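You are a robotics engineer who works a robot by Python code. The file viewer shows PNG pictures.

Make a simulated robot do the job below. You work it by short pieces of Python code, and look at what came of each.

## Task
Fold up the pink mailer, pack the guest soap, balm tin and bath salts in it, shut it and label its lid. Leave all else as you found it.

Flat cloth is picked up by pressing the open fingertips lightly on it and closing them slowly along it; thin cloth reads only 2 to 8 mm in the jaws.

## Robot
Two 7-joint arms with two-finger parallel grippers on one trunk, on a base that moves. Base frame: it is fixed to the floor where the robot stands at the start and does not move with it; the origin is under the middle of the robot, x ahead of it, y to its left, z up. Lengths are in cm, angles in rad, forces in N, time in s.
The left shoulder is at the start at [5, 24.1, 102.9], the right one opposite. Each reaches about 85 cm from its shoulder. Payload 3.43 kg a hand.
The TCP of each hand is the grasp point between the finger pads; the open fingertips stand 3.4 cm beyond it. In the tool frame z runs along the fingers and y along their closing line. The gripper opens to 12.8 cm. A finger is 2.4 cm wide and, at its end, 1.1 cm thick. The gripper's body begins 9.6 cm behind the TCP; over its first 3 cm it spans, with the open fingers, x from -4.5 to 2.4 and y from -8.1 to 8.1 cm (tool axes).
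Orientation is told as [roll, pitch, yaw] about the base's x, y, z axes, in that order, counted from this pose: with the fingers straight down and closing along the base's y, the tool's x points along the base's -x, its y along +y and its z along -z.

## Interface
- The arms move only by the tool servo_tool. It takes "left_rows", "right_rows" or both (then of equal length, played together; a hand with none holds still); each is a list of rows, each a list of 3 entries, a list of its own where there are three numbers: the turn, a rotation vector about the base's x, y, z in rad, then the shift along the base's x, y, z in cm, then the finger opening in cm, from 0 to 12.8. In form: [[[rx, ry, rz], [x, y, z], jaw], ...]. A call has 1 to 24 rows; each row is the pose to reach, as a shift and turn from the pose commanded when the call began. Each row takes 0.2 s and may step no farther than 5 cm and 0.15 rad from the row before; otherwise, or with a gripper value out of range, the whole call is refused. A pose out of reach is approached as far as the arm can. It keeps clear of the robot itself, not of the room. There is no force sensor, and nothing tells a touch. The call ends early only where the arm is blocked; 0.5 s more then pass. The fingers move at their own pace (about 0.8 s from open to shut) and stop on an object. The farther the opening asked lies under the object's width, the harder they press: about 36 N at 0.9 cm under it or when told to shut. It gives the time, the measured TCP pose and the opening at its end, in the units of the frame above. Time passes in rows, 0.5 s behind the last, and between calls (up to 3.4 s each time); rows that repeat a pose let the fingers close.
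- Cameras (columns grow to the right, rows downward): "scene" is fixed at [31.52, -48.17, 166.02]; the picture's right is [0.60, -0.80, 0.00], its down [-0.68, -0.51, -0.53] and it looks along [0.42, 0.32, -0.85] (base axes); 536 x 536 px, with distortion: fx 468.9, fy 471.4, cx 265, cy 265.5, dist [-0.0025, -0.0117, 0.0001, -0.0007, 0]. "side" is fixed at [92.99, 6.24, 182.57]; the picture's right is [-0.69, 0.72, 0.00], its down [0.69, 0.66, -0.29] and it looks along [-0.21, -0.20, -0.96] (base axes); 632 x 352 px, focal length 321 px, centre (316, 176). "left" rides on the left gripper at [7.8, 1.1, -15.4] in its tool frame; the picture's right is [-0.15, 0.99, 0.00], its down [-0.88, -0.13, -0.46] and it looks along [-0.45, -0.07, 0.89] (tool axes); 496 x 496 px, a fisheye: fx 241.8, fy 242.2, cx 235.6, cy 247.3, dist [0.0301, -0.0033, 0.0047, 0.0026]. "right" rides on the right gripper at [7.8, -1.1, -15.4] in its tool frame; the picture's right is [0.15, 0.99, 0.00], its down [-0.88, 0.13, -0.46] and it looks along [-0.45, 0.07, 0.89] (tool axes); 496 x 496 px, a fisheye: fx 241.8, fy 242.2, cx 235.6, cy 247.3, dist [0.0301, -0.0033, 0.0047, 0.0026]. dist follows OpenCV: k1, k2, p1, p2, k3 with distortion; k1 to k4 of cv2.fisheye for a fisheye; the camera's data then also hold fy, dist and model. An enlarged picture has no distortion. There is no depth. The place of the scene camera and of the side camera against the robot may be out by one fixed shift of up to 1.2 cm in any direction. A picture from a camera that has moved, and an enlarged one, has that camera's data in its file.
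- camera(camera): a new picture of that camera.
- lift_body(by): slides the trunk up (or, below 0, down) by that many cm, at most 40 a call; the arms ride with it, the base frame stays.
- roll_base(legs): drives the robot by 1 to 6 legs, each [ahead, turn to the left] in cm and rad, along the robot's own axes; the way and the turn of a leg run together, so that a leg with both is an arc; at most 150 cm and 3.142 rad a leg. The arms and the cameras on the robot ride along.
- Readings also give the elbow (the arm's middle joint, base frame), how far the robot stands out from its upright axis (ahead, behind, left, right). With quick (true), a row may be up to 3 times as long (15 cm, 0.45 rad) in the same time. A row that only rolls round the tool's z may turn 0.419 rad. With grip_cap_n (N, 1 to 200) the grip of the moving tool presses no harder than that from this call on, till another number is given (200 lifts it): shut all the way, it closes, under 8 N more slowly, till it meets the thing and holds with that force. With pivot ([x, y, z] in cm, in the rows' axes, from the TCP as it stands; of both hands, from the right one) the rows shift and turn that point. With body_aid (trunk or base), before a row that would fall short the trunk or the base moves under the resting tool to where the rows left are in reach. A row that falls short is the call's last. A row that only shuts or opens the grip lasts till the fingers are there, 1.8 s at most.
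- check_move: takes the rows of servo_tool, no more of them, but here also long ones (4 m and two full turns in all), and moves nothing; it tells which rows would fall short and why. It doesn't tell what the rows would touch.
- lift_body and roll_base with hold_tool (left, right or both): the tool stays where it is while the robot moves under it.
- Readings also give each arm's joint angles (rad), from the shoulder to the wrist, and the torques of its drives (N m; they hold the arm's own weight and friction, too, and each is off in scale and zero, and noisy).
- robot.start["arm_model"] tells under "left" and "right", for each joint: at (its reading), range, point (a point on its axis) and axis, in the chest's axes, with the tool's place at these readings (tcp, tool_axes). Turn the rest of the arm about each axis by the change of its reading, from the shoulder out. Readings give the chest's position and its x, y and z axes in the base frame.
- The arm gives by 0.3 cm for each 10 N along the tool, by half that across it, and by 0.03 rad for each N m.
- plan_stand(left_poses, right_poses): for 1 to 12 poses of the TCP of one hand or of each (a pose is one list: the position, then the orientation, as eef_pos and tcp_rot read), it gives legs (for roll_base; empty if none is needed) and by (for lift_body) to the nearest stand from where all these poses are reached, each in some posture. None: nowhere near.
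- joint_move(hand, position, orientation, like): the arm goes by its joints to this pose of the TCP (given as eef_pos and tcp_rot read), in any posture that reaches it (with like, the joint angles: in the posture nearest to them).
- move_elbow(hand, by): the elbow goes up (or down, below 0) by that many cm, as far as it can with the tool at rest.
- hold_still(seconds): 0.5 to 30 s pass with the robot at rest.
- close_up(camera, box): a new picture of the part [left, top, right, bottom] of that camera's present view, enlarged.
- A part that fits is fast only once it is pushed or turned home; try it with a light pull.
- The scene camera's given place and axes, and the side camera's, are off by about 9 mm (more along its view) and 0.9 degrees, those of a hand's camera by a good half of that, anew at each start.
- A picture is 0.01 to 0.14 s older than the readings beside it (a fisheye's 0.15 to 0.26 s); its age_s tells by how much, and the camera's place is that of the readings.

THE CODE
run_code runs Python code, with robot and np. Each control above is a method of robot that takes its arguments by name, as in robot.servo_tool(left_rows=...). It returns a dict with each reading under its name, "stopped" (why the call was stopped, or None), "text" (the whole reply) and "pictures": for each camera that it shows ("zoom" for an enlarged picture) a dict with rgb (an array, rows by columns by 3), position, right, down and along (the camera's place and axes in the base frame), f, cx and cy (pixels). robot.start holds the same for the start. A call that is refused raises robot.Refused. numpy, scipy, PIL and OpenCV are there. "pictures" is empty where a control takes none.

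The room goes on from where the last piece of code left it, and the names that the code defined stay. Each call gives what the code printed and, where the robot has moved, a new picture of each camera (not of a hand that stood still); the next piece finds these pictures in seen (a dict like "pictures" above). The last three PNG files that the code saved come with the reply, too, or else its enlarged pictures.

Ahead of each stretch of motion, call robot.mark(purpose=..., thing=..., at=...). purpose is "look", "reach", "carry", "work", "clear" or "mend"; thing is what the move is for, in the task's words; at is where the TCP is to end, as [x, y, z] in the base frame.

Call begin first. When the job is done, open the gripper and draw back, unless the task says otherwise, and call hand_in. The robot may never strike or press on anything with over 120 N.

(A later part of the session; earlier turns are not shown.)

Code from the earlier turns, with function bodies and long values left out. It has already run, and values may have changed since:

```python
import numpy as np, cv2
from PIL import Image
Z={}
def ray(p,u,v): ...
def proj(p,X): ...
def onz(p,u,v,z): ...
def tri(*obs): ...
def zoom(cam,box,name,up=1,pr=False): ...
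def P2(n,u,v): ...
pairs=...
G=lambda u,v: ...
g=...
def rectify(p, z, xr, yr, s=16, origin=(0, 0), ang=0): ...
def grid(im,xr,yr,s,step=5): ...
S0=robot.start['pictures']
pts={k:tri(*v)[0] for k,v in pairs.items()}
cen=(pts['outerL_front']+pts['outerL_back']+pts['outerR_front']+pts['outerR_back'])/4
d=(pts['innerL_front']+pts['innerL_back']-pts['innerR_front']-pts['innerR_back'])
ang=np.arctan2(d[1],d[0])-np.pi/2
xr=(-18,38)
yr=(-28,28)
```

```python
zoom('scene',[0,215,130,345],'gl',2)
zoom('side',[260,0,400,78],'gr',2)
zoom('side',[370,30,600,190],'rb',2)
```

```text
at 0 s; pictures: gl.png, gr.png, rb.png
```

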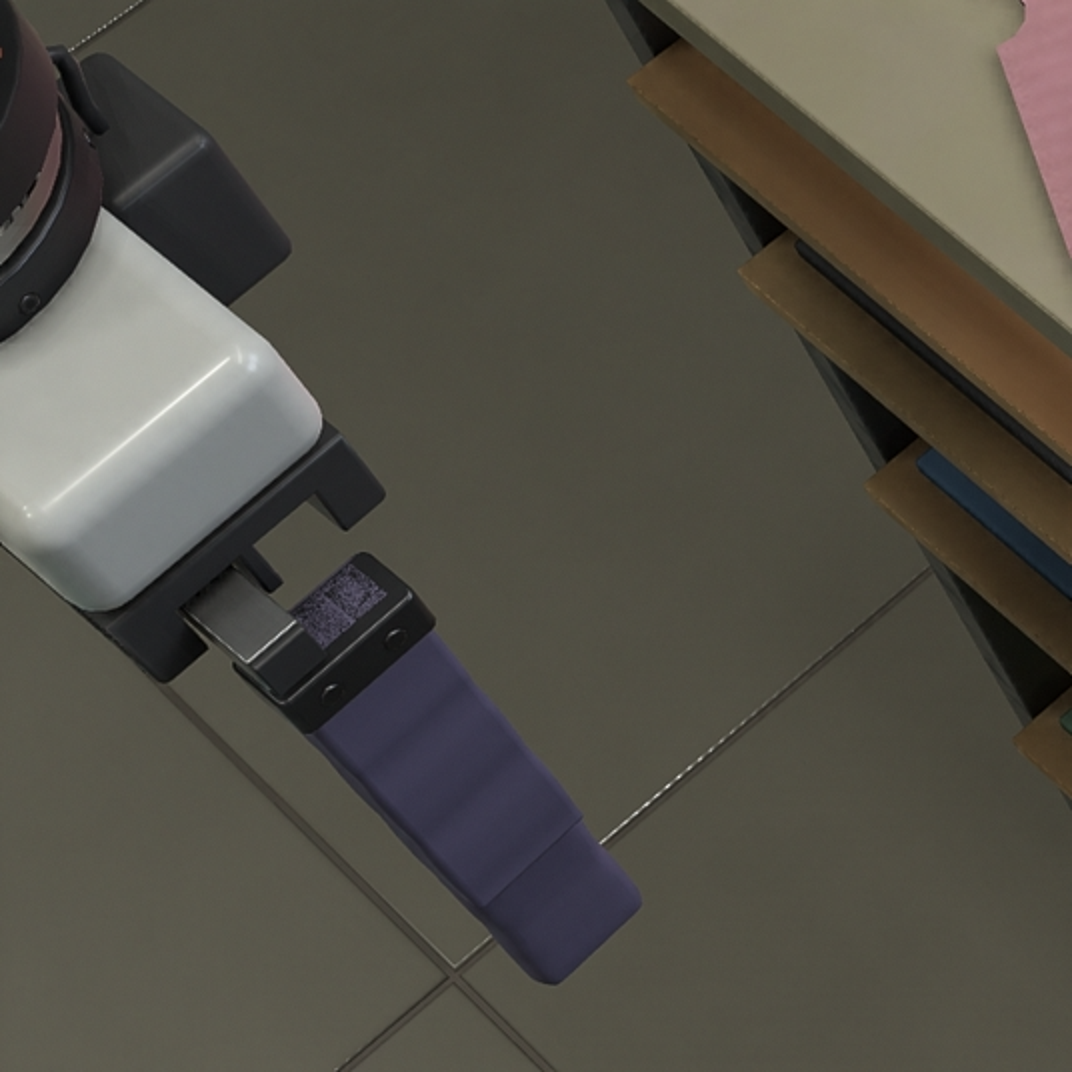

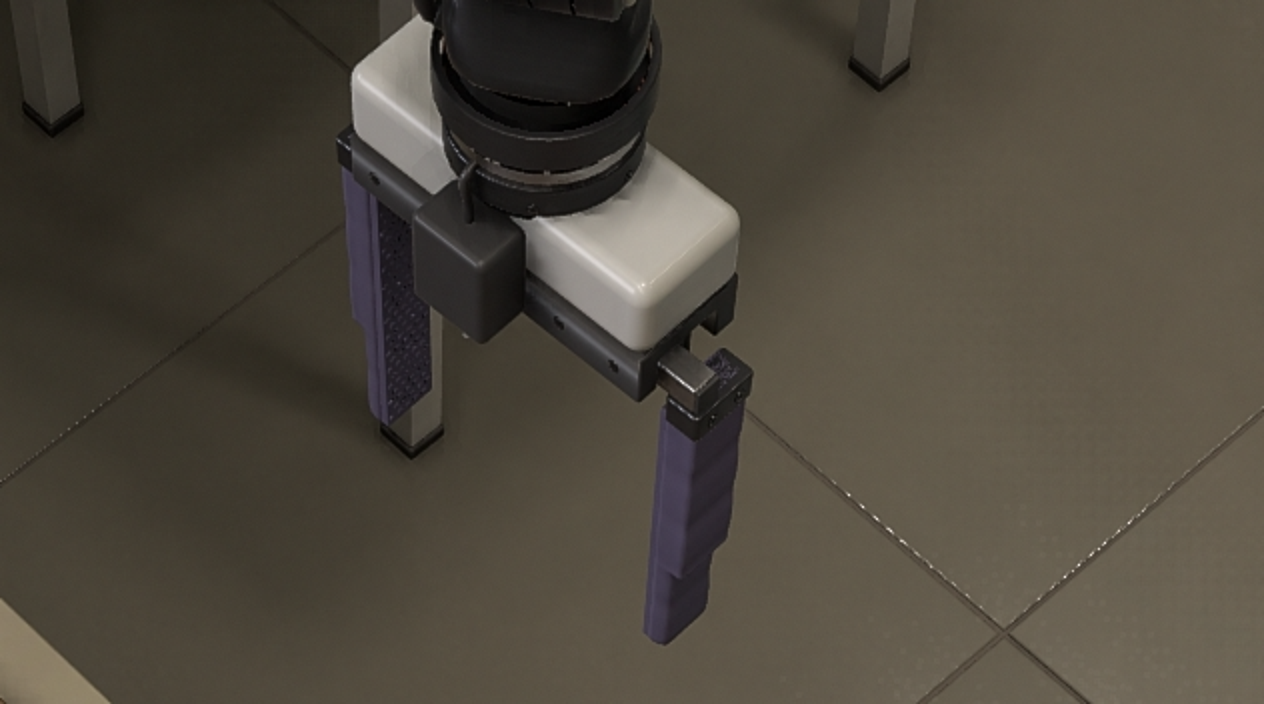

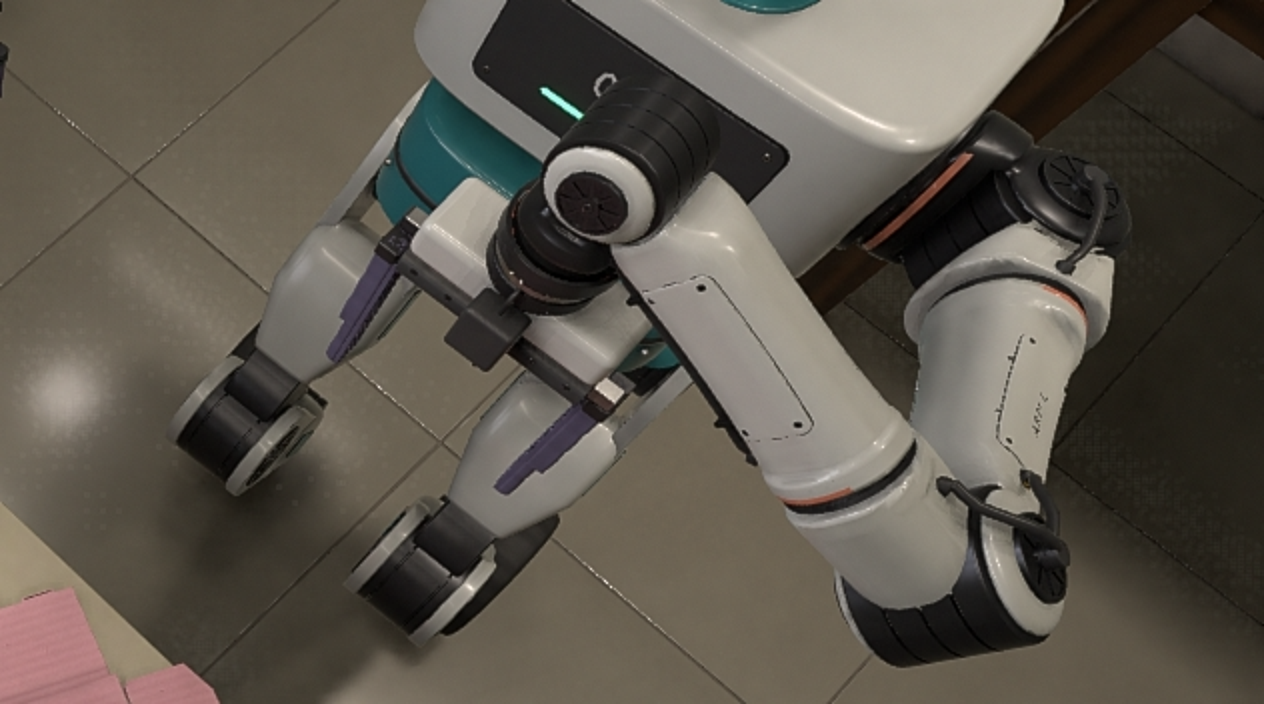

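```python
from scipy.spatial.transform import Rotation as Rot
R0=np.diag([-1.,1,-1])
def Rtool(rpy): return Rot.from_euler('xyz',rpy).as_matrix()@R0
def rpy_of(R): return Rot.from_matrix(R@R0.T).as_euler('xyz')
def finger_boxes(pos,R,w):
    out=[]
    for s in (1,-1):
        c=np.array([[x,s*y,z] for z in (3.4,0.9) for x,y in ((-1.2,w/2),(1.2,w/2),(1.2,w/2+1.1),(-1.2,w/2+1.1))])
        out.append(pos+c@R.T)
    return out
def draw_boxes(im,p,boxes,up,col=(0,255,0)):
    for B in boxes:
        uv=(proj(p,B)+.5)*up-.5
        for i,j in [(0,1),(1,2),(2,3),(3,0),(4,5),(5,6),(6,7),(7,4),(0,4),(1,5),(2,6),(3,7)]:
            cv2.line(im,tuple(int(round(t*16)) for t in uv[i]),tuple(int(round(t*16)) for t in uv[j]),col,1,cv2.LINE_AA,4)
def upim(p,up): return cv2.resize(p['rgb'],None,fx=up,fy=up,interpolation=cv2.INTER_CUBIC)
st=robot.start
bx=[]
for h in ('left','right'): bx+=finger_boxes(np.array(st[h+'_eef_pos']),Rtool(st[h+'_tcp_rot']),st[h+'_width'])
zoom('side',[400,75,500,131],'gl2',2)
ims=[]
for n in ('gl','gr','gl2'):
    im=upim(Z[n],2); draw_boxes(im,Z[n],bx,2); ims.append(im)
a=ims[0][650:1072,350:772]; b=ims[1][280:702,320:800]; c=ims[2]
Image.fromarray(np.hstack([a,b])).save('o1.png'); Image.fromarray(c).save('o2.png')
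hs=[]
for h in ('left','right'):
    p=S0[h]; im=upim(p,2); draw_boxes(im,p,bx[:2] if h=='left' else bx[2:],2); hs.append(im[300:750])
Image.fromarray(np.vstack(hs)).save('o3.png')
print(tri(P2('rb',395,575),(S0['scene'],118,515)),tri(P2('rb',205,440),(S0['scene'],118,515)))
```

```text
(array([8.36, 1.93, 9.34]), [10.09, 10.09]) (array([ 17.45, -15.11,  36.58]), [1.08, 1.08])
at 0 s; pictures: o1.png, o2.png, o3.png
```

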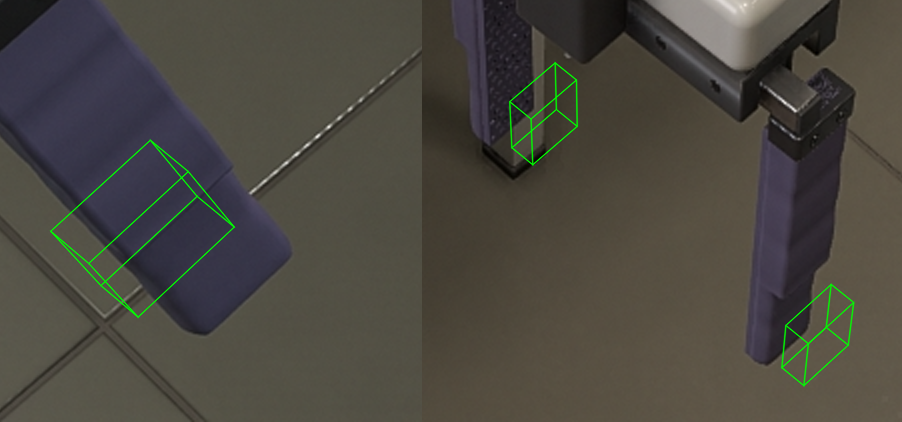

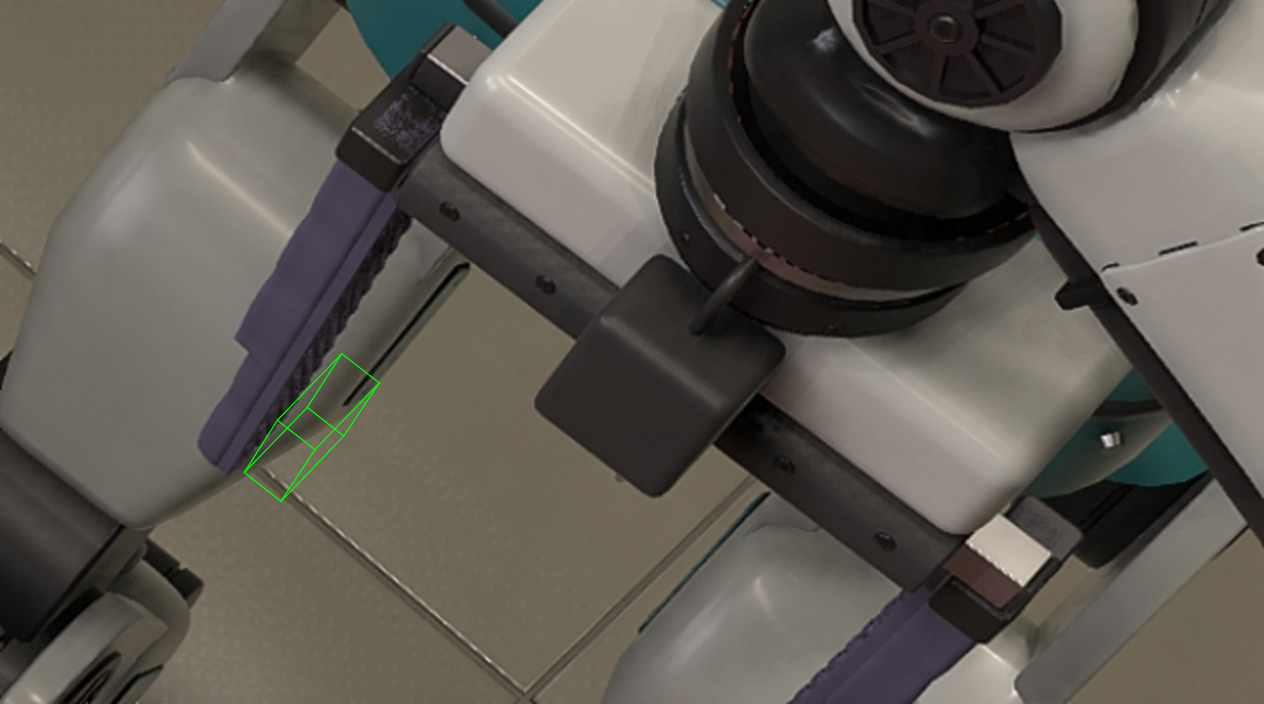

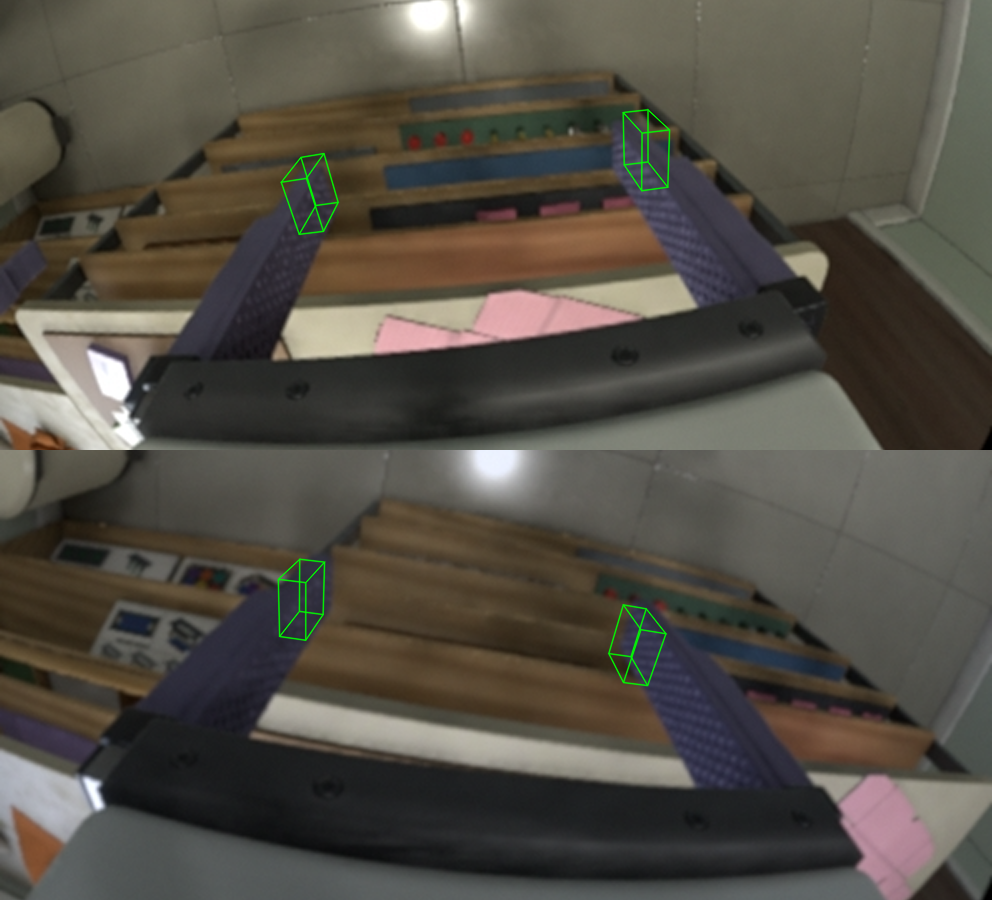

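```python
zoom('scene',[110,390,210,490],'fl',2)
print(onz(*P2('gl',453,973),0),onz(S0['scene'],163,441,0))
print(onz(*P2('gr',1004,632),0),onz(*P2('gl2',527,700),0),onz(S0['side'],554,241,0))
for h in ('left','right'):
    Image.fromarray(upim(S0[h],2)).save('h_'+h+'.png')
```

```text
[40.8  59.49  0.  ] [37.18 -0.67  0.  ]
[-26.08 -57.34   0.  ] [-23.14   3.17   0.  ] [-12.53  89.84   0.  ]
at 0 s; pictures: fl.png, h_left.png, h_right.png
```

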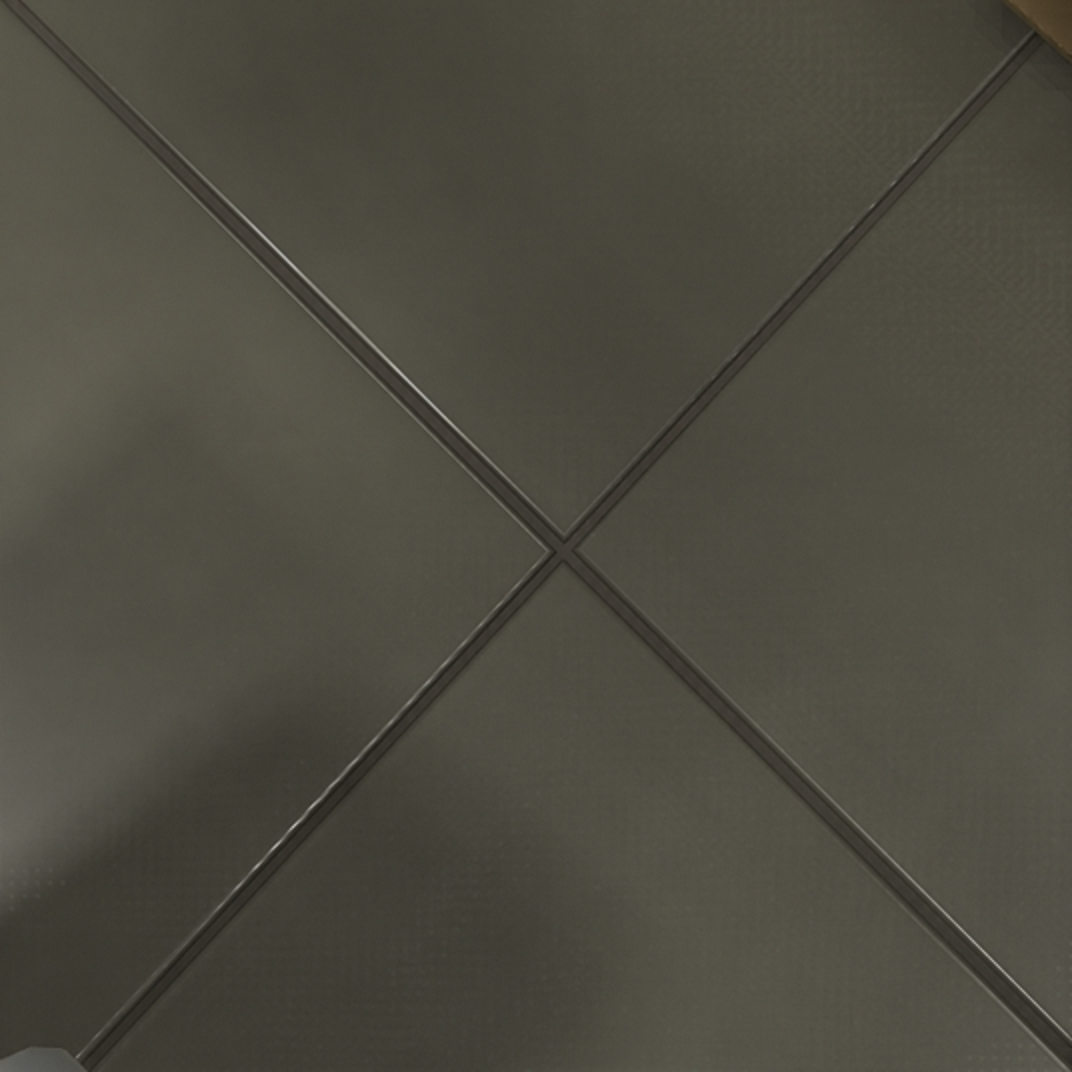

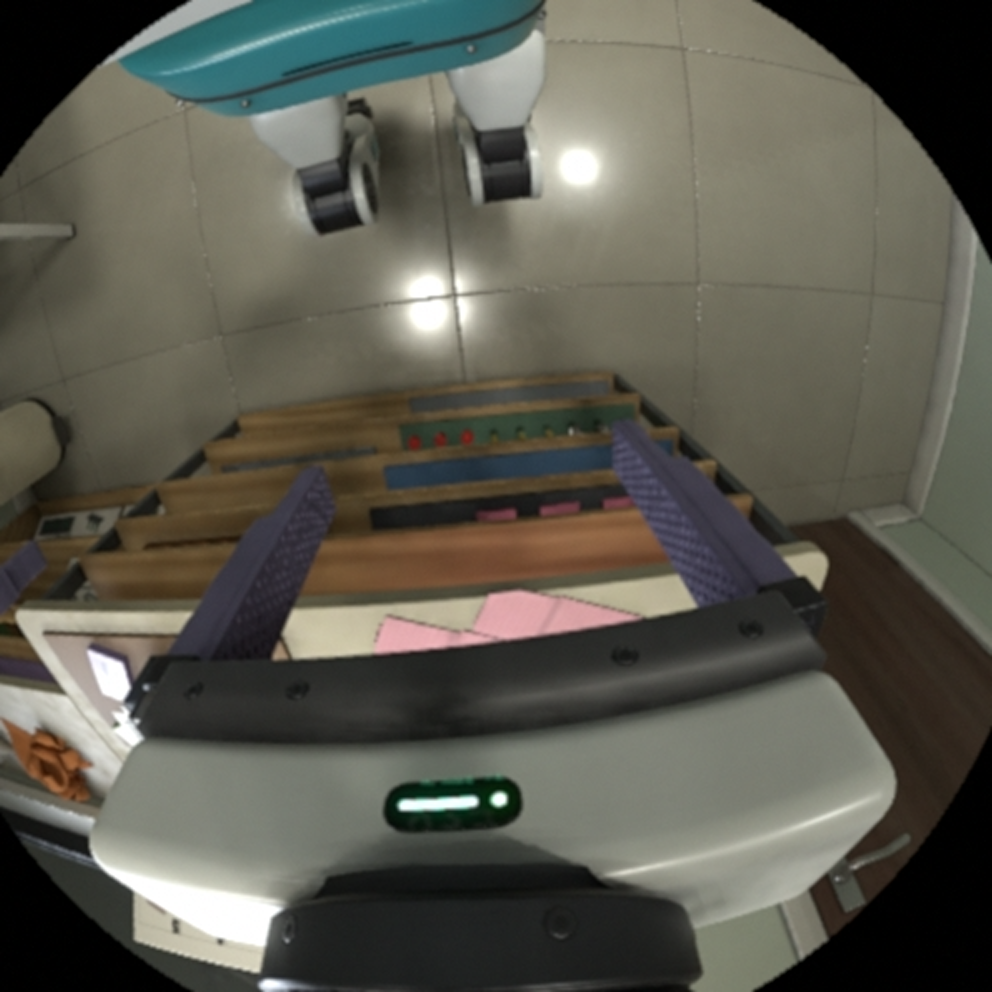

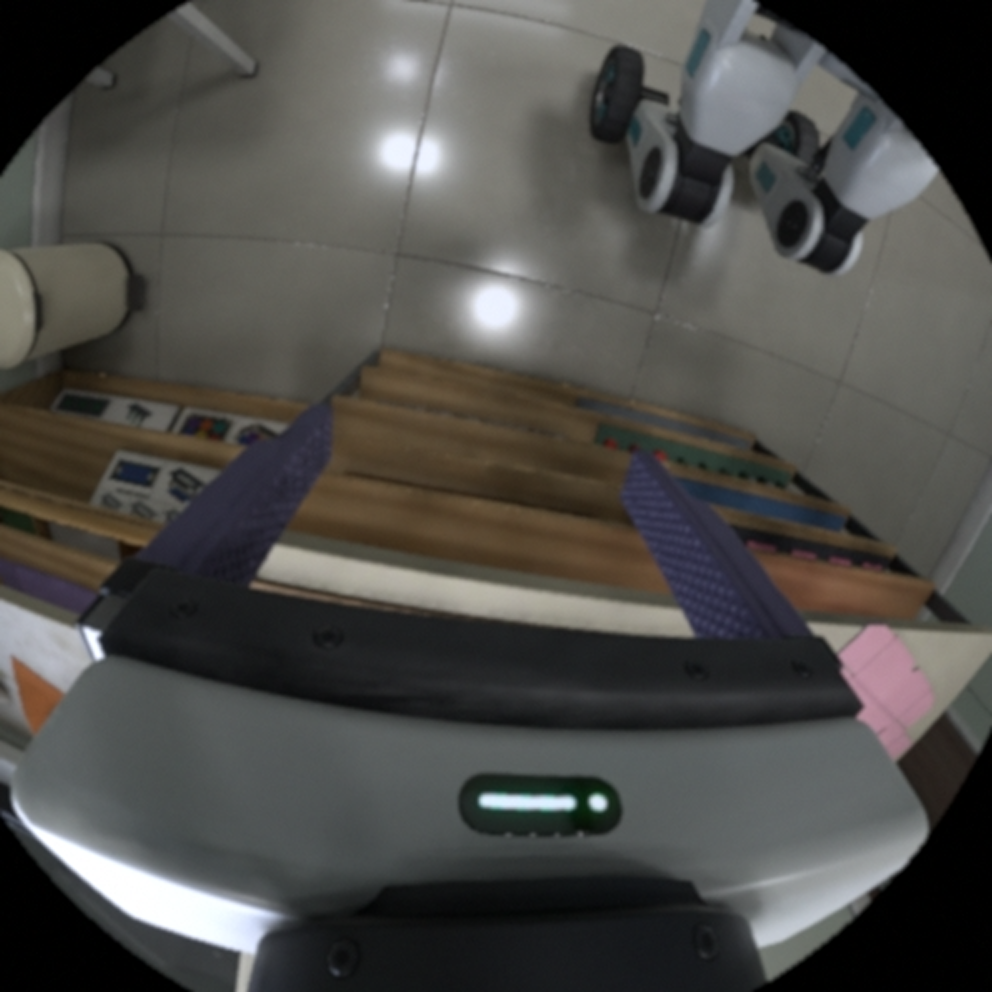

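```python
from scipy.optimize import least_squares
CAM={k:np.zeros(6) for k in ('scene','side','left','right')}
def cor(p,cam,c=None):
    c=CAM[cam] if c is None else c
    A=np.stack([p['right'],p['down'],p['along']],1)
    U,_,Vt=np.linalg.svd(A); A=U@Vt
    A2=A@Rot.from_rotvec(c[:3]).as_matrix()
    q=dict(p); q['right'],q['down'],q['along']=A2.T; q['position']=np.array(p['position'])+A@c[3:]
    return q
ZC={}
for n in Z: ZC[n]='scene' if Z[n]['position'][0]<50 else 'side'
def O2(n,u,v): return (ZC[n],Z[n],(u+.5)/2-.5,(v+.5)/2-.5)
def H2(h,p,u,v): return (h,p,(u+.5)/2-.5,(v+.5)/2-.5)
def camof(p): return 'scene' if p['position'][0]<50 else 'side'
OBS=[] # (kind,data,obs,sigma_px)
for k,v in pairs.items():
    for o in v: OBS.append(('plane',k,(camof(o[0]),)+o,0.7))
OBS.append(('plane','earFR_c1',H2('left',S0['left'],490,593),1.5))
OBS.append(('plane','innerR_front',H2('left',S0['left'],386,615),1.5))
OBS.append(('plane','innerR_front',H2('right',S0['right'],872,624),6))
OBS.pop()
for k,v in g.items():
    if k.startswith('label') or k in('salt2','salt3','matFL'):
        for o in v: OBS.append(('free',k,(camof(o[0]),)+o,1.0))
for ij,o,s in [((0,0),O2('fl',564,551),.7),((0,1),O2('gl',453,973),.7),((-1,0),O2('gl2',527,700),.7),((-1,-1),O2('gr',1004,632),.7)]+\
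   [(ij,H2('left',S0['left'],*uv),.8) for ij,uv in [((0,0),(456,294)),((0,1),(698,284)),((0,-1),(221,335)),((0,2),(873,295)),((-1,1),(686,48))]]+\
   [(ij,H2('right',S0['right'],*uv),.8) for ij,uv in [((0,-1),(398,254)),((0,0),(657,316)),((0,1),(840,383)),((0,-2),(162,235))]]:
    OBS.append(('grid',ij,o,s))
def toolpt(st,h,v): return np.array(st[h+'_eef_pos'])+Rtool(st[h+'_tcp_rot'])@np.array(v)
w=6.39
OBS+=[('known',toolpt(st,'left',[0,-w-1.0,3.35]),O2('gl',599,946),2.5),
 ('known',toolpt(st,'right',[0,w+1.0,3.35]),O2('gr',688,626),2.),
 ('known',toolpt(st,'right',[0,-w,3.35]),O2('gr',410,407),2.),
 ('known',toolpt(st,'left',[-1.0,-w-0.5,3.35]),O2('gl2',214,461),2.5),
 ('known',toolpt(st,'left',[0,-w,3.35]),H2('left',S0['left'],329,487),2.5),
 ('known',toolpt(st,'left',[0,w,3.35]),H2('left',S0['left'],613,445),2.5),
 ('known',toolpt(st,'right',[0,-w,3.35]),H2('right',S0['right'],332,425),2.5),
 ('known',toolpt(st,'right',[0,w,3.35]),H2('right',S0['right'],626,473),2.5)]
FREE={k:tri(*v)[0] for k,v in list(pairs.items())+list(g.items())}
def BA(zprior=(81.7,3),verbose=True):
    pk=sorted({o[1] for o in OBS if o[0]=='plane'}); fk=sorted({o[1] for o in OBS if o[0]=='free'})
    cams=list(CAM)
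    x0=np.concatenate([CAM[c] for c in cams]+[[37.2,-0.7,-0.05,60,zprior[0]]]+[FREE[k][:2] for k in pk]+[FREE[k] for k in fk])
    def res(x,detail=False):
        C={c:x[6*i:6*i+6] for i,c in enumerate(cams)}; gx,gy,ga,gs,zb=x[24:29]
        Pp={k:np.array([x[29+2*i],x[30+2*i],zb]) for i,k in enumerate(pk)}; n=29+2*len(pk)
        Pp.update({k:x[n+3*i:n+3*i+3] for i,k in enumerate(fk)})
        r=[]
        for kind,dat,(cam,p,u,v),s in OBS:
            if kind=='grid': X=[gx+gs*(dat[0]*np.cos(ga)-dat[1]*np.sin(ga)),gy+gs*(dat[0]*np.sin(ga)+dat[1]*np.cos(ga)),0]
            elif kind=='known': X=dat
            else: X=Pp[dat]
            e=(proj(cor(p,cam,C[cam]),X)[0]-[u,v])
            if detail and np.abs(e).max()>1.3*s: print(kind,dat,cam,e)
            r+=list(e/s)
        for c in cams:
            sr,sp=(0.012,0.9) if c in('scene','side') else (0.007,0.4)
            r+=list(C[c][:3]/sr)+list(C[c][3:]/sp)
        r+=[(gs-60)/0.5,(zb-zprior[0])/zprior[1]]
        return (C,Pp,x[24:29]) if detail else np.array(r)
    sol=least_squares(res,x0,loss='soft_l1',x_scale='jac')
    C,Pp,gp=res(sol.x,True); CAM.update(C); FREE.update(Pp)
    cov=np.linalg.inv(sol.jac.T@sol.jac)
    if verbose:
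        print('cost',sol.cost,'grid/zb',gp,np.degrees(gp[2]),'sd zb',np.sqrt(cov[28,28]),'sd xy',np.sqrt(np.diag(cov)[29:31]))
        for c in cams: print(c,np.degrees(C[c][:3]),C[c][3:])
    return gp[4]
ZB=BA()
for k in pairs: print(k,FREE[k])
def T(*obs): return tri(*[(cor(p,c),u,v) for c,p,u,v in obs])
def ON(o,z): return onz(cor(o[1],o[0]),o[2],o[3],z)
print('drawer',T(O2('gl',628,80),H2('left',S0['left'],752,497)),T(O2('gl',738,271),H2('left',S0['left'],717,462)))
print('knee',T(O2('rb',205,440),H2('left',S0['left'],338,215)))
```

```text
known [ 40.95 -32.75  91.26] side [-3.19  0.17]
cost 16.427782130686303 grid/zb [36.09  1.66 -0.05 60.35 82.32] -2.8364457771673552 sd zb 0.15830833435868796 sd xy [0.24 0.25]
scene [ 0.02 -0.82 -0.43] [-0.64 -0.66  1.17]
side [0.1  0.3  0.02] [0.95 0.52 0.82]
left [-0.24  0.6   0.49] [-0.   -0.24 -0.56]
right [ 0.29 -0.06 -0.18] [-0.37  0.45 -0.02]
innerL_front [80.89 37.16 82.32]
innerL_back [92.04 31.22 82.32]
outerL_front [76.81 31.07 82.32]
outerL_back [89.2  24.43 82.32]
frontL_top [67.47 27.89 82.32]
earFL_c1 [72.07 32.78 82.32]
earBL_c1 [93.18 21.43 82.32]
innerR_front [57.27 -6.98 82.32]
innerR_back [ 68.38 -12.9   82.32]
outerR_front [60.1  -0.18 82.32]
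outerR_back [72.43 -6.84 82.32]
frontR_top [57.57  9.36 82.32]
earFR_c1 [56.12  2.84 82.32]
dustL_tip [103.56  14.41  82.32]
drawer (array([58.94, 36.46, 68.56]), [0.15, 0.15]) (array([58.97, 36.71, 57.7 ]), [0.08, 0.08])
knee (array([ 17.25, -14.09,  35.85]), [0.38, 0.38])
at 0 s; pictures: none, as the robot has not moved
```

```python
xr=(45,125);yr=(-75,55)
Image.fromarray(grid(rectify(cor(S0['side'],'side'),82.1,xr,yr,9),xr,yr,9,10)).save('top_side.png')
F=FREE
cen=(F['outerL_front']+F['outerL_back']+F['outerR_front']+F['outerR_back'])/4
d=(F['innerL_front']+F['innerL_back']-F['innerR_front']-F['innerR_back'])
ang=np.arctan2(d[1],d[0])-np.pi/2
print(cen,np.degrees(ang))
xr=(-16,36);yr=(-27,27)
Image.fromarray(grid(rectify(cor(Z['blank'],'scene'),82.32,xr,yr,20,cen,ang),xr,yr,20,2)).save('top_blank.png')
# card's top view of the box
src=np.float32([[343,289],[492,379],[433,455],[289,365]]); dst=np.float32([[50,50],[50+22*30,50],[50+22*30,50+14.2*30],[50,50+14.2*30]])
Hm=cv2.getPerspectiveTransform(src,dst)
Image.fromarray(cv2.warpPerspective(Z['c5']['rgb'],Hm,(760,530),flags=cv2.INTER_CUBIC)).save('above.png')
print((cv2.perspectiveTransform(np.float32([[[396,337],[448,368],[407,423],[356,392]]]),Hm)[0]-[380,50+213])/30)
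print('table edge',[ON(o,82.1) for o in (O2('d1',500,0),O2('d1',1235,704),O2('d2',1264,241),O2('d2',860,704),O2('d3',632,0))])
print('card corner',ON(O2('s3',897,990),82.1), 'mat',ON(O2('d3',648,708),82.3),ON(O2('d3',981,402),82.3))
print('card top',T(('scene',S0['scene'],364,87),('side',S0['side'],206,233)))
```

```text
[74.63 12.12 82.32] -28.179866655706263
[[-1.82 -5.07]
 [ 5.81 -5.15]
 [ 5.9   5.06]
 [-1.76  5.16]]
table edge [array([ 56.05, -10.09,  82.1 ]), array([58.09, 30.16, 82.1 ]), array([63.66, 39.35, 82.1 ]), array([86.57, 38.24, 82.1 ]), array([ 54.01, -49.39,  82.1 ])]
card corner [ 86.9  -14.86  82.1 ] mat [ 81.94 -19.39  82.3 ] [ 58.34 -18.68  82.3 ]
card top (array([102.27, -16.26, 108.51]), [0.81, 0.81])
at 0 s; pictures: top_side.png, top_blank.png, above.png
```

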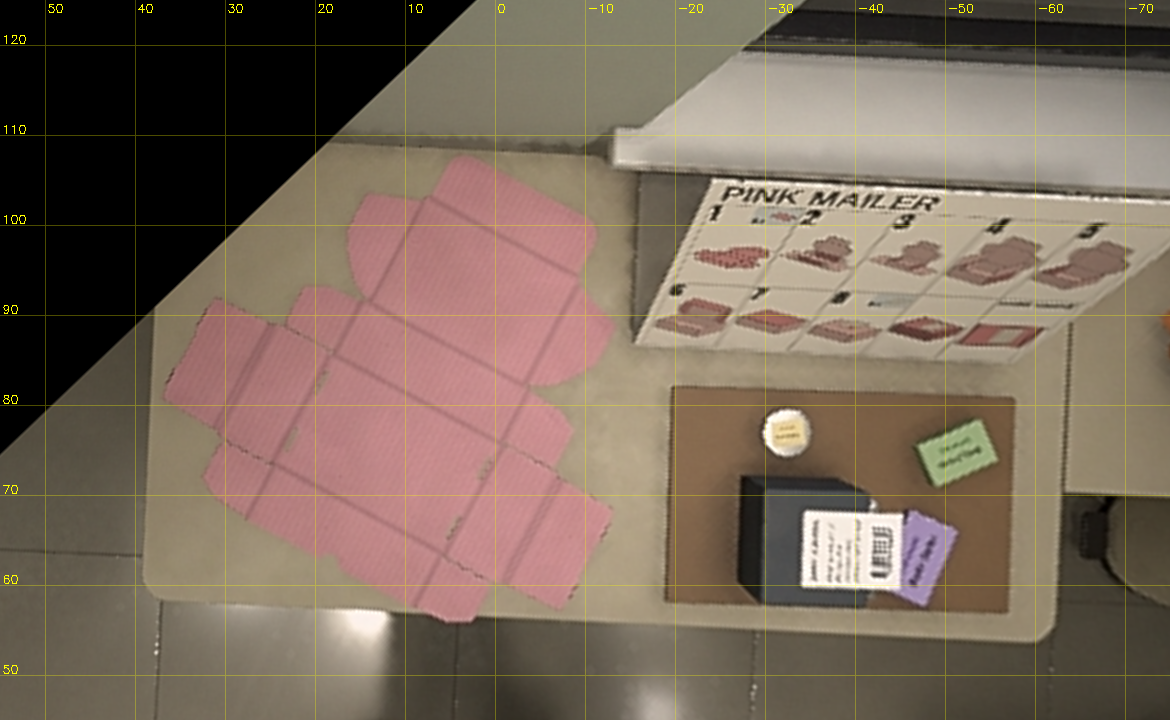

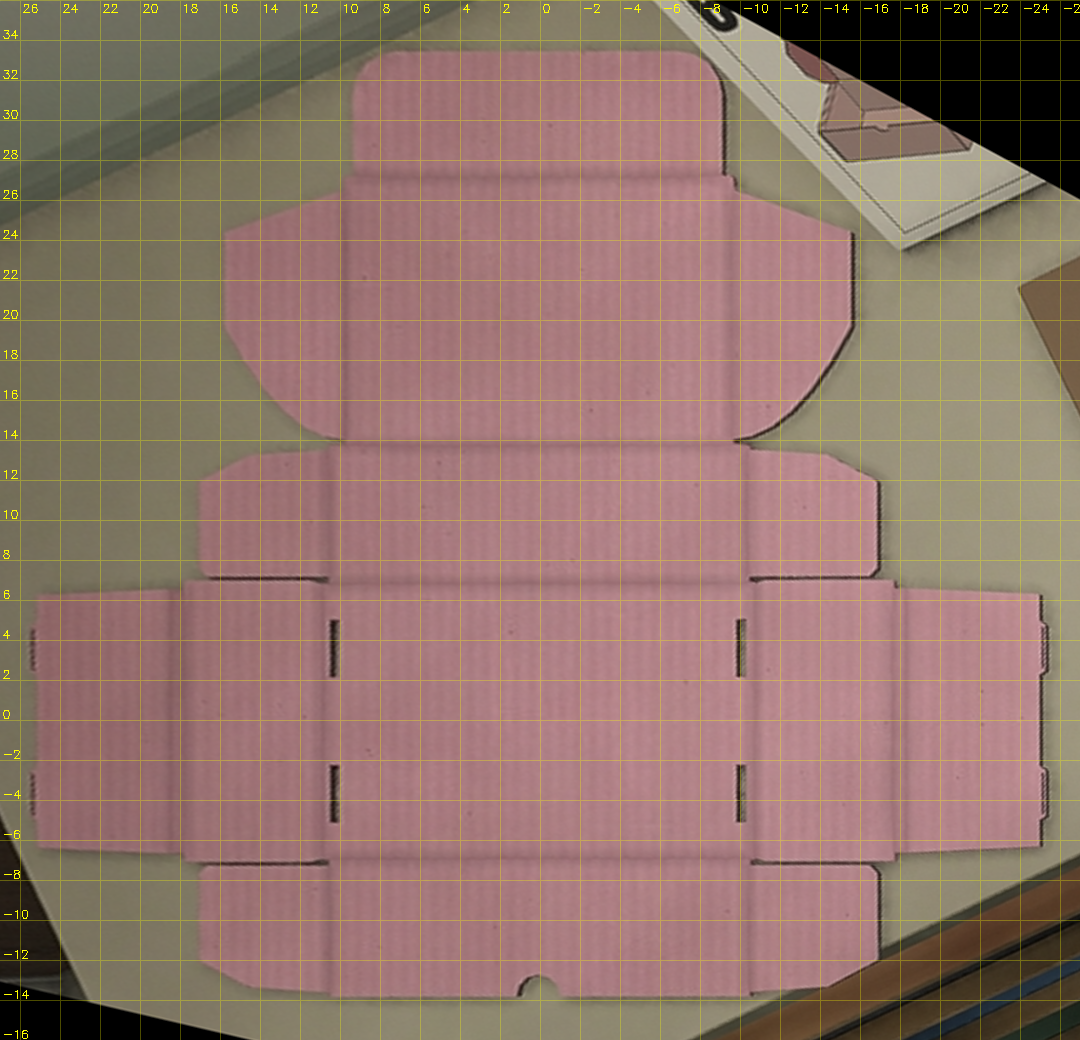

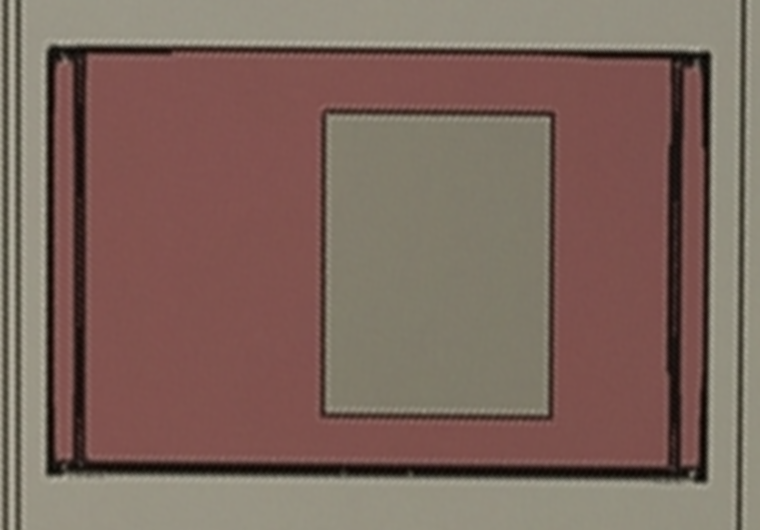

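```python
AM=robot.start['arm_model']
def fk(h,q,pts=False):
    m=AM[h]; R=np.eye(3); t=np.zeros(3); P=[];A=[]
    for i in range(7):
        a=np.array(m['axis'][i]);a/=np.linalg.norm(a); p=np.array(m['point'][i])
        P.append(R@p+t);A.append(R@a)
        Ri=Rot.from_rotvec(a*(q[i]-m['at'][i])).as_matrix()
        t=R@(p-Ri@p)+t; R=R@Ri
    pos=R@np.array(m['tcp'])+t; Rt=R@np.array(m['tool_axes']).T
    return (pos,Rt,np.array(P),np.array(A)) if pts else (pos,Rt)
def Rz(a): return Rot.from_rotvec([0,0,a]).as_matrix()
def ik(h,pos,R,chest,head,q0,it=150):
    Rc=Rz(head); p=Rc.T@(np.array(pos)-chest); Rd=Rc.T@R
    rg=np.array(AM[h]['range']); q=np.array(q0,float); mid=rg.mean(1); half=(rg[:,1]-rg[:,0])/2
    for k in range(it):
        x,Rt,P,A=fk(h,q,True)
        e=np.concatenate([p-x,20*Rot.from_matrix(Rd@Rt.T).as_rotvec()])
        J=np.vstack([np.cross(A,x-P).T,20*A.T])
        Jp=J.T@np.linalg.inv(J@J.T+1.0*np.eye(6))
        n=np.linalg.norm(e); dq=Jp@(e*min(1,6/max(n,1e-9)))
        if k<it-15: dq+=(np.eye(7)-np.linalg.pinv(J)@J)@(-0.12*((q-mid)/half)**5)
        q=np.clip(q+dq,rg[:,0],rg[:,1])
    x,Rt,P,A=fk(h,q,True)
    err=np.linalg.norm(p-x)+20*np.linalg.norm(Rot.from_matrix(Rd@Rt.T).as_rotvec())
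    return q,err,(P@Rc.T+chest),float(np.min(np.minimum(q-rg[:,0],rg[:,1]-q)))
def HR(yaw,down,roll=0):
    """hand pointing along azimuth yaw (deg), 'down' deg below level (90 = straight down); roll 0: camera on the under/near side, closing line level"""
    return Rz(np.radians(yaw))@Rot.from_rotvec([0,-np.radians(90-down),0]).as_matrix()@R0@Rz(np.radians(roll))
print(HR(0,90),HR(0,0))
TA=np.radians(-2.84); TC=np.array([58.56,39.6,0])
def tab(u,v,z=0): return TC+Rz(TA)@np.array([u,v,z])
c0=tab(7.0,-8.5,82.32); print('box at corner',c0)
def bx_(a,b,h,c=c0,an=TA): return c+Rz(an)@np.array([a,b,h])
def tcp_of(tip,R): return np.array(tip)-3.4*R[:,2]
qL=st['left_joint angles'];qR=st['right_joint angles']
tests=[('right','press',bx_(2,-3,.6,cen,ang),HR(-28,60)),('right','hold',bx_(2,-3,.6),HR(-3,60)),
('left','lid0',bx_(18,8.8,-2),HR(-83,0,90)),('left','lid0b',bx_(18,8.8,-2),HR(-83,0,-90)),('left','lid0c',bx_(18,8.8,-2),HR(-88,0,0)),('left','lid0d',bx_(18,8.8,-2),HR(-88,0,180)),
('left','lid1',bx_(5,7,7),HR(-100,10,-90)),('left','lid1',bx_(5,7,7),HR(-100,10,90)),('left','lid1',bx_(5,7,7),HR(-100,10,0)),('left','lid1',bx_(5,7,7),HR(-100,10,180)),
('left','front0',bx_(-11,6,-2),HR(-45,15,180)),('left','front0',bx_(-11,6,-2),HR(-45,15,0)),('left','side0',bx_(0,22,-2),HR(-93,20,0)),('left','side0',bx_(0,22,-2),HR(-93,20,180)),('left','pinch',bx_(0,10.5,2),HR(-3,90,0))]
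for stand in [(22,20,0),(22,18,-10)]:
    print(stand)
    ch=np.array([stand[0],stand[1],102.8])
    for h,n,tip,R in tests:
        q,e,P,mg=ik(h,tcp_of(tip,R),R,ch,np.radians(stand[2]),qL if h=='left' else qR)
        print(' ',h,n,'err %.2f margin %.2f'%(e,mg),q,'elbow',P[3].round(0),'wrist',P[5].round(0))
```

```text
[[-1.  0.  0.]
 [ 0.  1.  0.]
 [ 0.  0. -1.]] [[-0.  0.  1.]
 [ 0.  1.  0.]
 [-1.  0. -0.]]
box at corner [65.13 30.76 82.32]
(22, 20, 0)
  right press err 0.00 margin 0.45 [ 1.87  0.38 -1.81  1.81  1.32 -1.56  1.91] elbow [ 55. -14. 111.] wrist [ 63.  15. 106.]
  right hold err 0.00 margin 0.36 [ 1.9  -0.04 -1.73  1.76  1.35 -1.48  1.87] elbow [ 56.  -1. 112.] wrist [ 53.  28. 106.]
  left lid0 err 11.19 margin 0.00 [ 1.19  0.39 -2.05  0.09 -2.62 -1.76 -3.  ] elbow [54. 54. 91.] wrist [80. 65. 80.]
  left lid0b err 8.74 margin 0.00 [ 1.07  0.37 -0.09  0.19 -1.37  1.78 -3.  ] elbow [53. 55. 91.] wrist [80. 65. 80.]
  left lid0c err 42.05 margin 0.00 [ 1.08  0.36 -0.08  0.15 -1.37  1.83 -3.  ] elbow [54. 55. 91.] wrist [80. 65. 80.]
  left lid0d err 18.78 margin 0.00 [ 1.29  0.22 -0.96  0.03 -0.67  2.01 -2.06] elbow [57. 49. 96.] wrist [85. 57. 87.]
  left lid1 err 0.00 margin 0.13 [ 0.79  0.66 -0.32  1.2  -0.97  1.78 -2.87] elbow [46. 63. 87.] wrist [75. 64. 94.]
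  left lid1 err 0.00 margin 0.50 [ 1.25  0.96 -1.33  1.2  -0.33  1.51 -0.08] elbow [46. 68. 97.] wrist [75. 64. 94.]
  left lid1 err 30.37 margin 0.00 [ 0.8   0.29  0.24  1.11 -1.42  2.01 -3.  ] elbow [49. 54. 84.] wrist [76. 64. 93.]
  left lid1 err 0.00 margin 0.48 [ 1.15  0.94 -1.16  1.2  -0.42  1.53 -1.6 ] elbow [45. 68. 95.] wrist [75. 64. 94.]
  left front0 err 3.46 margin 0.00 [ 1.78  2.12 -2.57  2.51 -0.44  0.16 -1.95] elbow [12. 71. 98.] wrist [36. 57. 87.]
  left front0 err 3.45 margin 0.00 [ 1.6   2.   -2.47  2.51 -2.62 -0.17 -2.89] elbow [ 15.  73. 101.] wrist [36. 57. 86.]
  left side0 err 40.47 margin 0.00 [ 0.68  0.65  0.19  0.83 -1.38  2.01 -3.  ] elbow [44. 63. 85.] wrist [69. 79. 86.]
  left side0 err 0.00 margin 0.34 [ 1.04  1.18 -1.23  1.07 -0.48  1.67 -1.85] elbow [39. 72. 97.] wrist [68. 78. 90.]
  left pinch err 0.00 margin 0.40 [ 1.9   0.83 -1.72  1.86 -1.33  1.6  -2.18] elbow [ 48.  66. 110.] wrist [ 66.  41. 111.]
(22, 18, -10)
  right press err 0.00 margin 0.48 [ 1.83  0.1  -1.76  1.58  1.32 -1.52  1.8 ] elbow [ 52. -13. 110.] wrist [ 63.  15. 106.]
  right hold err 0.00 margin 0.13 [ 1.84 -0.27 -1.67  1.53  1.32 -1.47  1.72] elbow [ 52.  -1. 111.] wrist [ 53.  28. 106.]
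  left lid0 err 14.94 margin 0.00 [ 1.11  0.81 -1.59  0.46 -2.86 -1.7  -3.  ] elbow [55. 58. 93.] wrist [81. 66. 80.]
  left lid0b err 4.44 margin 0.00 [ 0.75  0.52  0.29  0.62 -1.44  1.86 -3.  ] elbow [53. 53. 85.] wrist [80. 65. 80.]
  left lid0c err 39.16 margin 0.00 [ 0.92  0.57  0.11  0.33 -1.4   1.92 -3.  ] elbow [56. 54. 89.] wrist [82. 65. 80.]
  left lid0d err 0.26 margin 0.10 [ 1.08  0.63 -1.04  0.13 -0.4   1.89 -1.95] elbow [57. 53. 91.] wrist [82. 66. 80.]
  left lid1 err 0.00 margin 0.17 [ 0.48  0.84  0.02  1.34 -0.91  1.81 -2.84] elbow [46. 62. 86.] wrist [75. 64. 94.]
  left lid1 err 0.00 margin 0.50 [ 1.12  1.29 -1.27  1.34 -0.26  1.51 -0.15] elbow [46. 68. 99.] wrist [75. 64. 94.]
  left lid1 err 33.03 margin 0.00 [ 0.69  0.43  0.5   1.14 -1.33  2.01 -3.  ] elbow [52. 51. 82.] wrist [78. 64. 91.]
  left lid1 err 0.00 margin 0.48 [ 0.95  1.27 -1.04  1.34 -0.33  1.52 -1.66] elbow [46. 68. 97.] wrist [75. 64. 94.]
  left front0 err 1.69 margin 0.00 [ 1.51  2.45 -2.4   2.51 -0.2   0.4  -2.25] elbow [ 12.  65. 103.] wrist [36. 56. 87.]
  left front0 err 1.69 margin 0.00 [ 1.23  2.25 -2.3   2.51 -2.62 -0.44 -2.95] elbow [ 18.  69. 108.] wrist [36. 56. 87.]
  left side0 err 48.02 margin 0.00 [ 0.58  0.82  0.38  0.59 -1.32  2.01 -3.  ] elbow [48. 62. 87.] wrist [71. 81. 83.]
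  left side0 err 0.00 margin 0.33 [ 0.77  1.47 -1.13  1.13 -0.32  1.68 -2.  ] elbow [ 40.  70. 100.] wrist [68. 78. 90.]
  left pinch err 0.00 margin 0.31 [ 1.89  1.17 -1.66  2.03 -1.37  1.7  -2.15] elbow [ 49.  66. 107.] wrist [ 66.  41. 111.]
at 0 s; pictures: none, as the robot has not moved
```

```python
zoom('side',[452,0,632,140],'fu',2)
sd=cor(S0['side'],'side')
for z in (0,45,75): print(z,onz(sd,600,12,z),onz(sd,632,32,z),onz(sd,572,60,z))
qL0=[1.1,0.9,-1.2,1.2,-0.4,1.6,-1.7]
for stand in [(24,22,-5,102.8),(25,20,-8,102.8),(25,20,-8,98)]:
    print(stand)
    ch=np.array([stand[0],stand[1],stand[3]]); c0=tab(6.5,-8.5,82.32)
    B=lambda a,b,h: bx_(a,b,h,c0)
    for h,n,tip,R in [('right','press',bx_(2,-2,.6,cen,ang),HR(-28,60)),('right','hold',B(2,-2,.6),HR(-3,60)),
      ('left','lid0',B(15.1,8.8,-2),HR(-93,0,180)),('left','lid0',B(15.1,8.8,-2),HR(-88,0,180)),('left','lid60',B(12,7,6),HR(-103,5,180)),('left','lid110',B(5.5,7,7.5),HR(-100,20,180)),
      ('left','ear',B(8.5,15,4),HR(-110,20,180)),
      ('left','front0',B(-11.5,5,-2),HR(-55,0,180)),('left','front0',B(-11.5,5,-2),HR(-45,10,180)),('left','front1',B(-6,5,5),HR(-45,25,180)),('left','side0',B(0,22,-2),HR(-93,10,180)),('left','side0',B(-3,17,-2),HR(-50,10,180))]:
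        q,e,P,mg=ik(h,tcp_of(tip,R),R,ch,np.radians(stand[2]),qL0 if h=='left' else qR)
        print(' ',h,n,'err %.2f margin %.2f'%(e,mg),q,'elbow',P[3].round(0),'wrist',P[5].round(0))
```

```text
0 [-176.02   29.85    0.  ] [-175.88   54.53    0.  ] [-126.6    36.36    0.  ]
45 [-109.49   24.21   45.  ] [-109.39   42.78   45.  ] [-72.32  29.11  45.  ]
75 [-65.14  20.46  75.  ] [-65.06  34.94  75.  ] [-36.12  24.28  75.  ]
(24, 22, -5, 102.8)
  right press err 0.00 margin 0.47 [ 1.87  0.31 -1.79  1.8   1.32 -1.54  1.89] elbow [ 55. -13. 111.] wrist [ 64.  16. 106.]
  right hold err 0.00 margin 0.30 [ 1.92 -0.11 -1.72  1.79  1.36 -1.47  1.88] elbow [ 56.   0. 113.] wrist [ 53.  29. 106.]
  left lid0 err 0.00 margin 0.36 [ 0.97  0.73 -1.08  0.68 -0.35  1.65 -1.87] elbow [53. 63. 90.] wrist [82. 66. 80.]
  left lid0 err 0.00 margin 0.52 [ 0.85  0.82 -0.97  0.89 -0.36  1.48 -1.84] elbow [50. 66. 89.] wrist [79. 66. 80.]
  left lid60 err 0.00 margin 0.36 [ 1.16  0.85 -1.2   0.94 -0.34  1.64 -1.7 ] elbow [53. 66. 95.] wrist [83. 63. 91.]
  left lid110 err 0.00 margin 0.63 [ 1.17  1.17 -1.15  1.51 -0.52  1.38 -1.46] elbow [46. 72. 98.] wrist [75. 62. 99.]
  left ear err 0.00 margin 0.16 [ 1.37  0.94 -1.46  0.86 -0.46  1.84 -1.8 ] elbow [53. 68. 99.] wrist [83. 69. 96.]
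  left front0 err 5.69 margin 0.00 [ 1.56  1.91 -2.57  2.38  0.52  0.69 -3.  ] elbow [ 24.  76. 101.] wrist [41. 59. 82.]
  left front0 err 9.99 margin 0.00 [ 1.7   2.43 -2.57  2.51 -0.37  0.32 -2.29] elbow [11. 68. 98.] wrist [36. 59. 85.]
  left front1 err 26.17 margin 0.00 [ 1.01  2.28 -1.44  2.51 -0.44  0.04 -1.35] elbow [ 18.  72. 113.] wrist [43. 64. 99.]
  left side0 err 0.00 margin 0.37 [ 0.64  1.34 -1.    1.21 -0.27  1.64 -1.98] elbow [40. 75. 96.] wrist [67. 79. 85.]
  left side0 err 0.00 margin 0.35 [ 1.33  1.96 -2.11  2.16  0.34  0.65 -2.52] elbow [ 24.  76. 104.] wrist [45. 68. 85.]
(25, 20, -8, 102.8)
  right press err 0.00 margin 0.48 [ 1.88  0.19 -1.79  1.74  1.34 -1.53  1.9 ] elbow [ 55. -13. 112.] wrist [ 64.  16. 106.]
  right hold err 0.00 margin 0.18 [ 1.91 -0.22 -1.69  1.7   1.37 -1.48  1.86] elbow [ 56.   0. 113.] wrist [ 53.  29. 106.]
  left lid0 err 0.00 margin 0.37 [ 0.88  0.88 -1.03  0.79 -0.31  1.64 -1.88] elbow [53. 63. 90.] wrist [82. 66. 80.]
  left lid0 err 0.00 margin 0.52 [ 0.75  0.95 -0.92  0.97 -0.31  1.49 -1.86] elbow [51. 65. 90.] wrist [79. 66. 80.]
  left lid60 err 0.00 margin 0.36 [ 1.09  0.99 -1.16  1.03 -0.32  1.65 -1.71] elbow [53. 66. 95.] wrist [83. 63. 91.]
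  left lid110 err 0.00 margin 0.61 [ 1.09  1.32 -1.1   1.57 -0.47  1.4  -1.5 ] elbow [46. 71. 99.] wrist [75. 62. 99.]
  left ear err 0.00 margin 0.15 [ 1.34  1.08 -1.44  0.94 -0.45  1.85 -1.81] elbow [53. 67. 99.] wrist [83. 69. 96.]
  left front0 err 5.93 margin 0.00 [ 1.7   2.35 -2.57  2.35 -0.1   0.74 -2.53] elbow [16. 69. 99.] wrist [40. 60. 82.]
  left front0 err 4.63 margin 0.00 [ 1.56  2.53 -2.57  2.51 -0.24  0.47 -2.43] elbow [ 11.  65. 101.] wrist [35. 57. 85.]
  left front1 err 24.75 margin 0.00 [ 1.14  2.53 -1.63  2.51 -0.32  0.26 -1.58] elbow [ 14.  66. 113.] wrist [41. 64. 99.]
  left side0 err 0.00 margin 0.33 [ 0.52  1.45 -1.    1.2  -0.18  1.68 -2.08] elbow [41. 73. 99.] wrist [67. 79. 85.]
  left side0 err 0.00 margin 0.38 [ 1.41  2.12 -2.18  2.13  0.18  0.74 -2.39] elbow [ 22.  72. 104.] wrist [45. 68. 85.]
(25, 20, -8, 98)
  right press err 0.00 margin 0.47 [ 2.    0.19 -1.78  1.71  1.47 -1.54  1.85] elbow [ 54. -12. 110.] wrist [ 64.  16. 106.]
  right hold err 0.00 margin 0.20 [ 2.05 -0.2  -1.65  1.67  1.51 -1.46  1.8 ] elbow [ 54.  -0. 112.] wrist [ 53.  29. 106.]
  left lid0 err 0.00 margin 0.43 [ 0.91  0.97 -1.02  0.94 -0.29  1.58 -1.78] elbow [52. 65. 87.] wrist [82. 66. 80.]
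  left lid0 err 0.00 margin 0.57 [ 0.8   1.04 -0.92  1.1  -0.28  1.43 -1.77] elbow [50. 67. 87.] wrist [79. 66. 80.]
  left lid60 err 0.00 margin 0.38 [ 1.18  1.03 -1.16  1.1  -0.3   1.63 -1.61] elbow [53. 66. 92.] wrist [83. 63. 91.]
  left lid110 err 0.00 margin 0.57 [ 1.22  1.33 -1.11  1.58 -0.46  1.43 -1.39] elbow [46. 71. 96.] wrist [75. 62. 99.]
  left ear err 0.00 margin 0.13 [ 1.45  1.1  -1.46  0.98 -0.42  1.88 -1.71] elbow [53. 68. 96.] wrist [83. 69. 96.]
  left front0 err 0.00 margin 0.04 [ 1.54  2.38 -2.49  2.47 -0.06  0.72 -2.46] elbow [15. 68. 97.] wrist [38. 58. 80.]
  left front0 err 12.41 margin 0.00 [ 1.33  2.57 -2.4   2.51 -0.06  0.51 -2.49] elbow [ 11.  64. 103.] wrist [33. 60. 83.]
  left front1 err 23.65 margin 0.00 [ 1.44  2.57 -1.45  2.51 -0.72  0.49 -0.87] elbow [ 11.  65. 102.] wrist [ 41.  64. 100.]
  left side0 err 0.00 margin 0.33 [ 0.65  1.54 -1.06  1.29 -0.14  1.68 -2.  ] elbow [40. 73. 97.] wrist [67. 79. 85.]
  left side0 err 0.00 margin 0.29 [ 1.35  2.22 -1.98  2.22  0.11  0.73 -2.2 ] elbow [ 20.  71. 101.] wrist [45. 68. 85.]
at 0 s; pictures: fu.png
```

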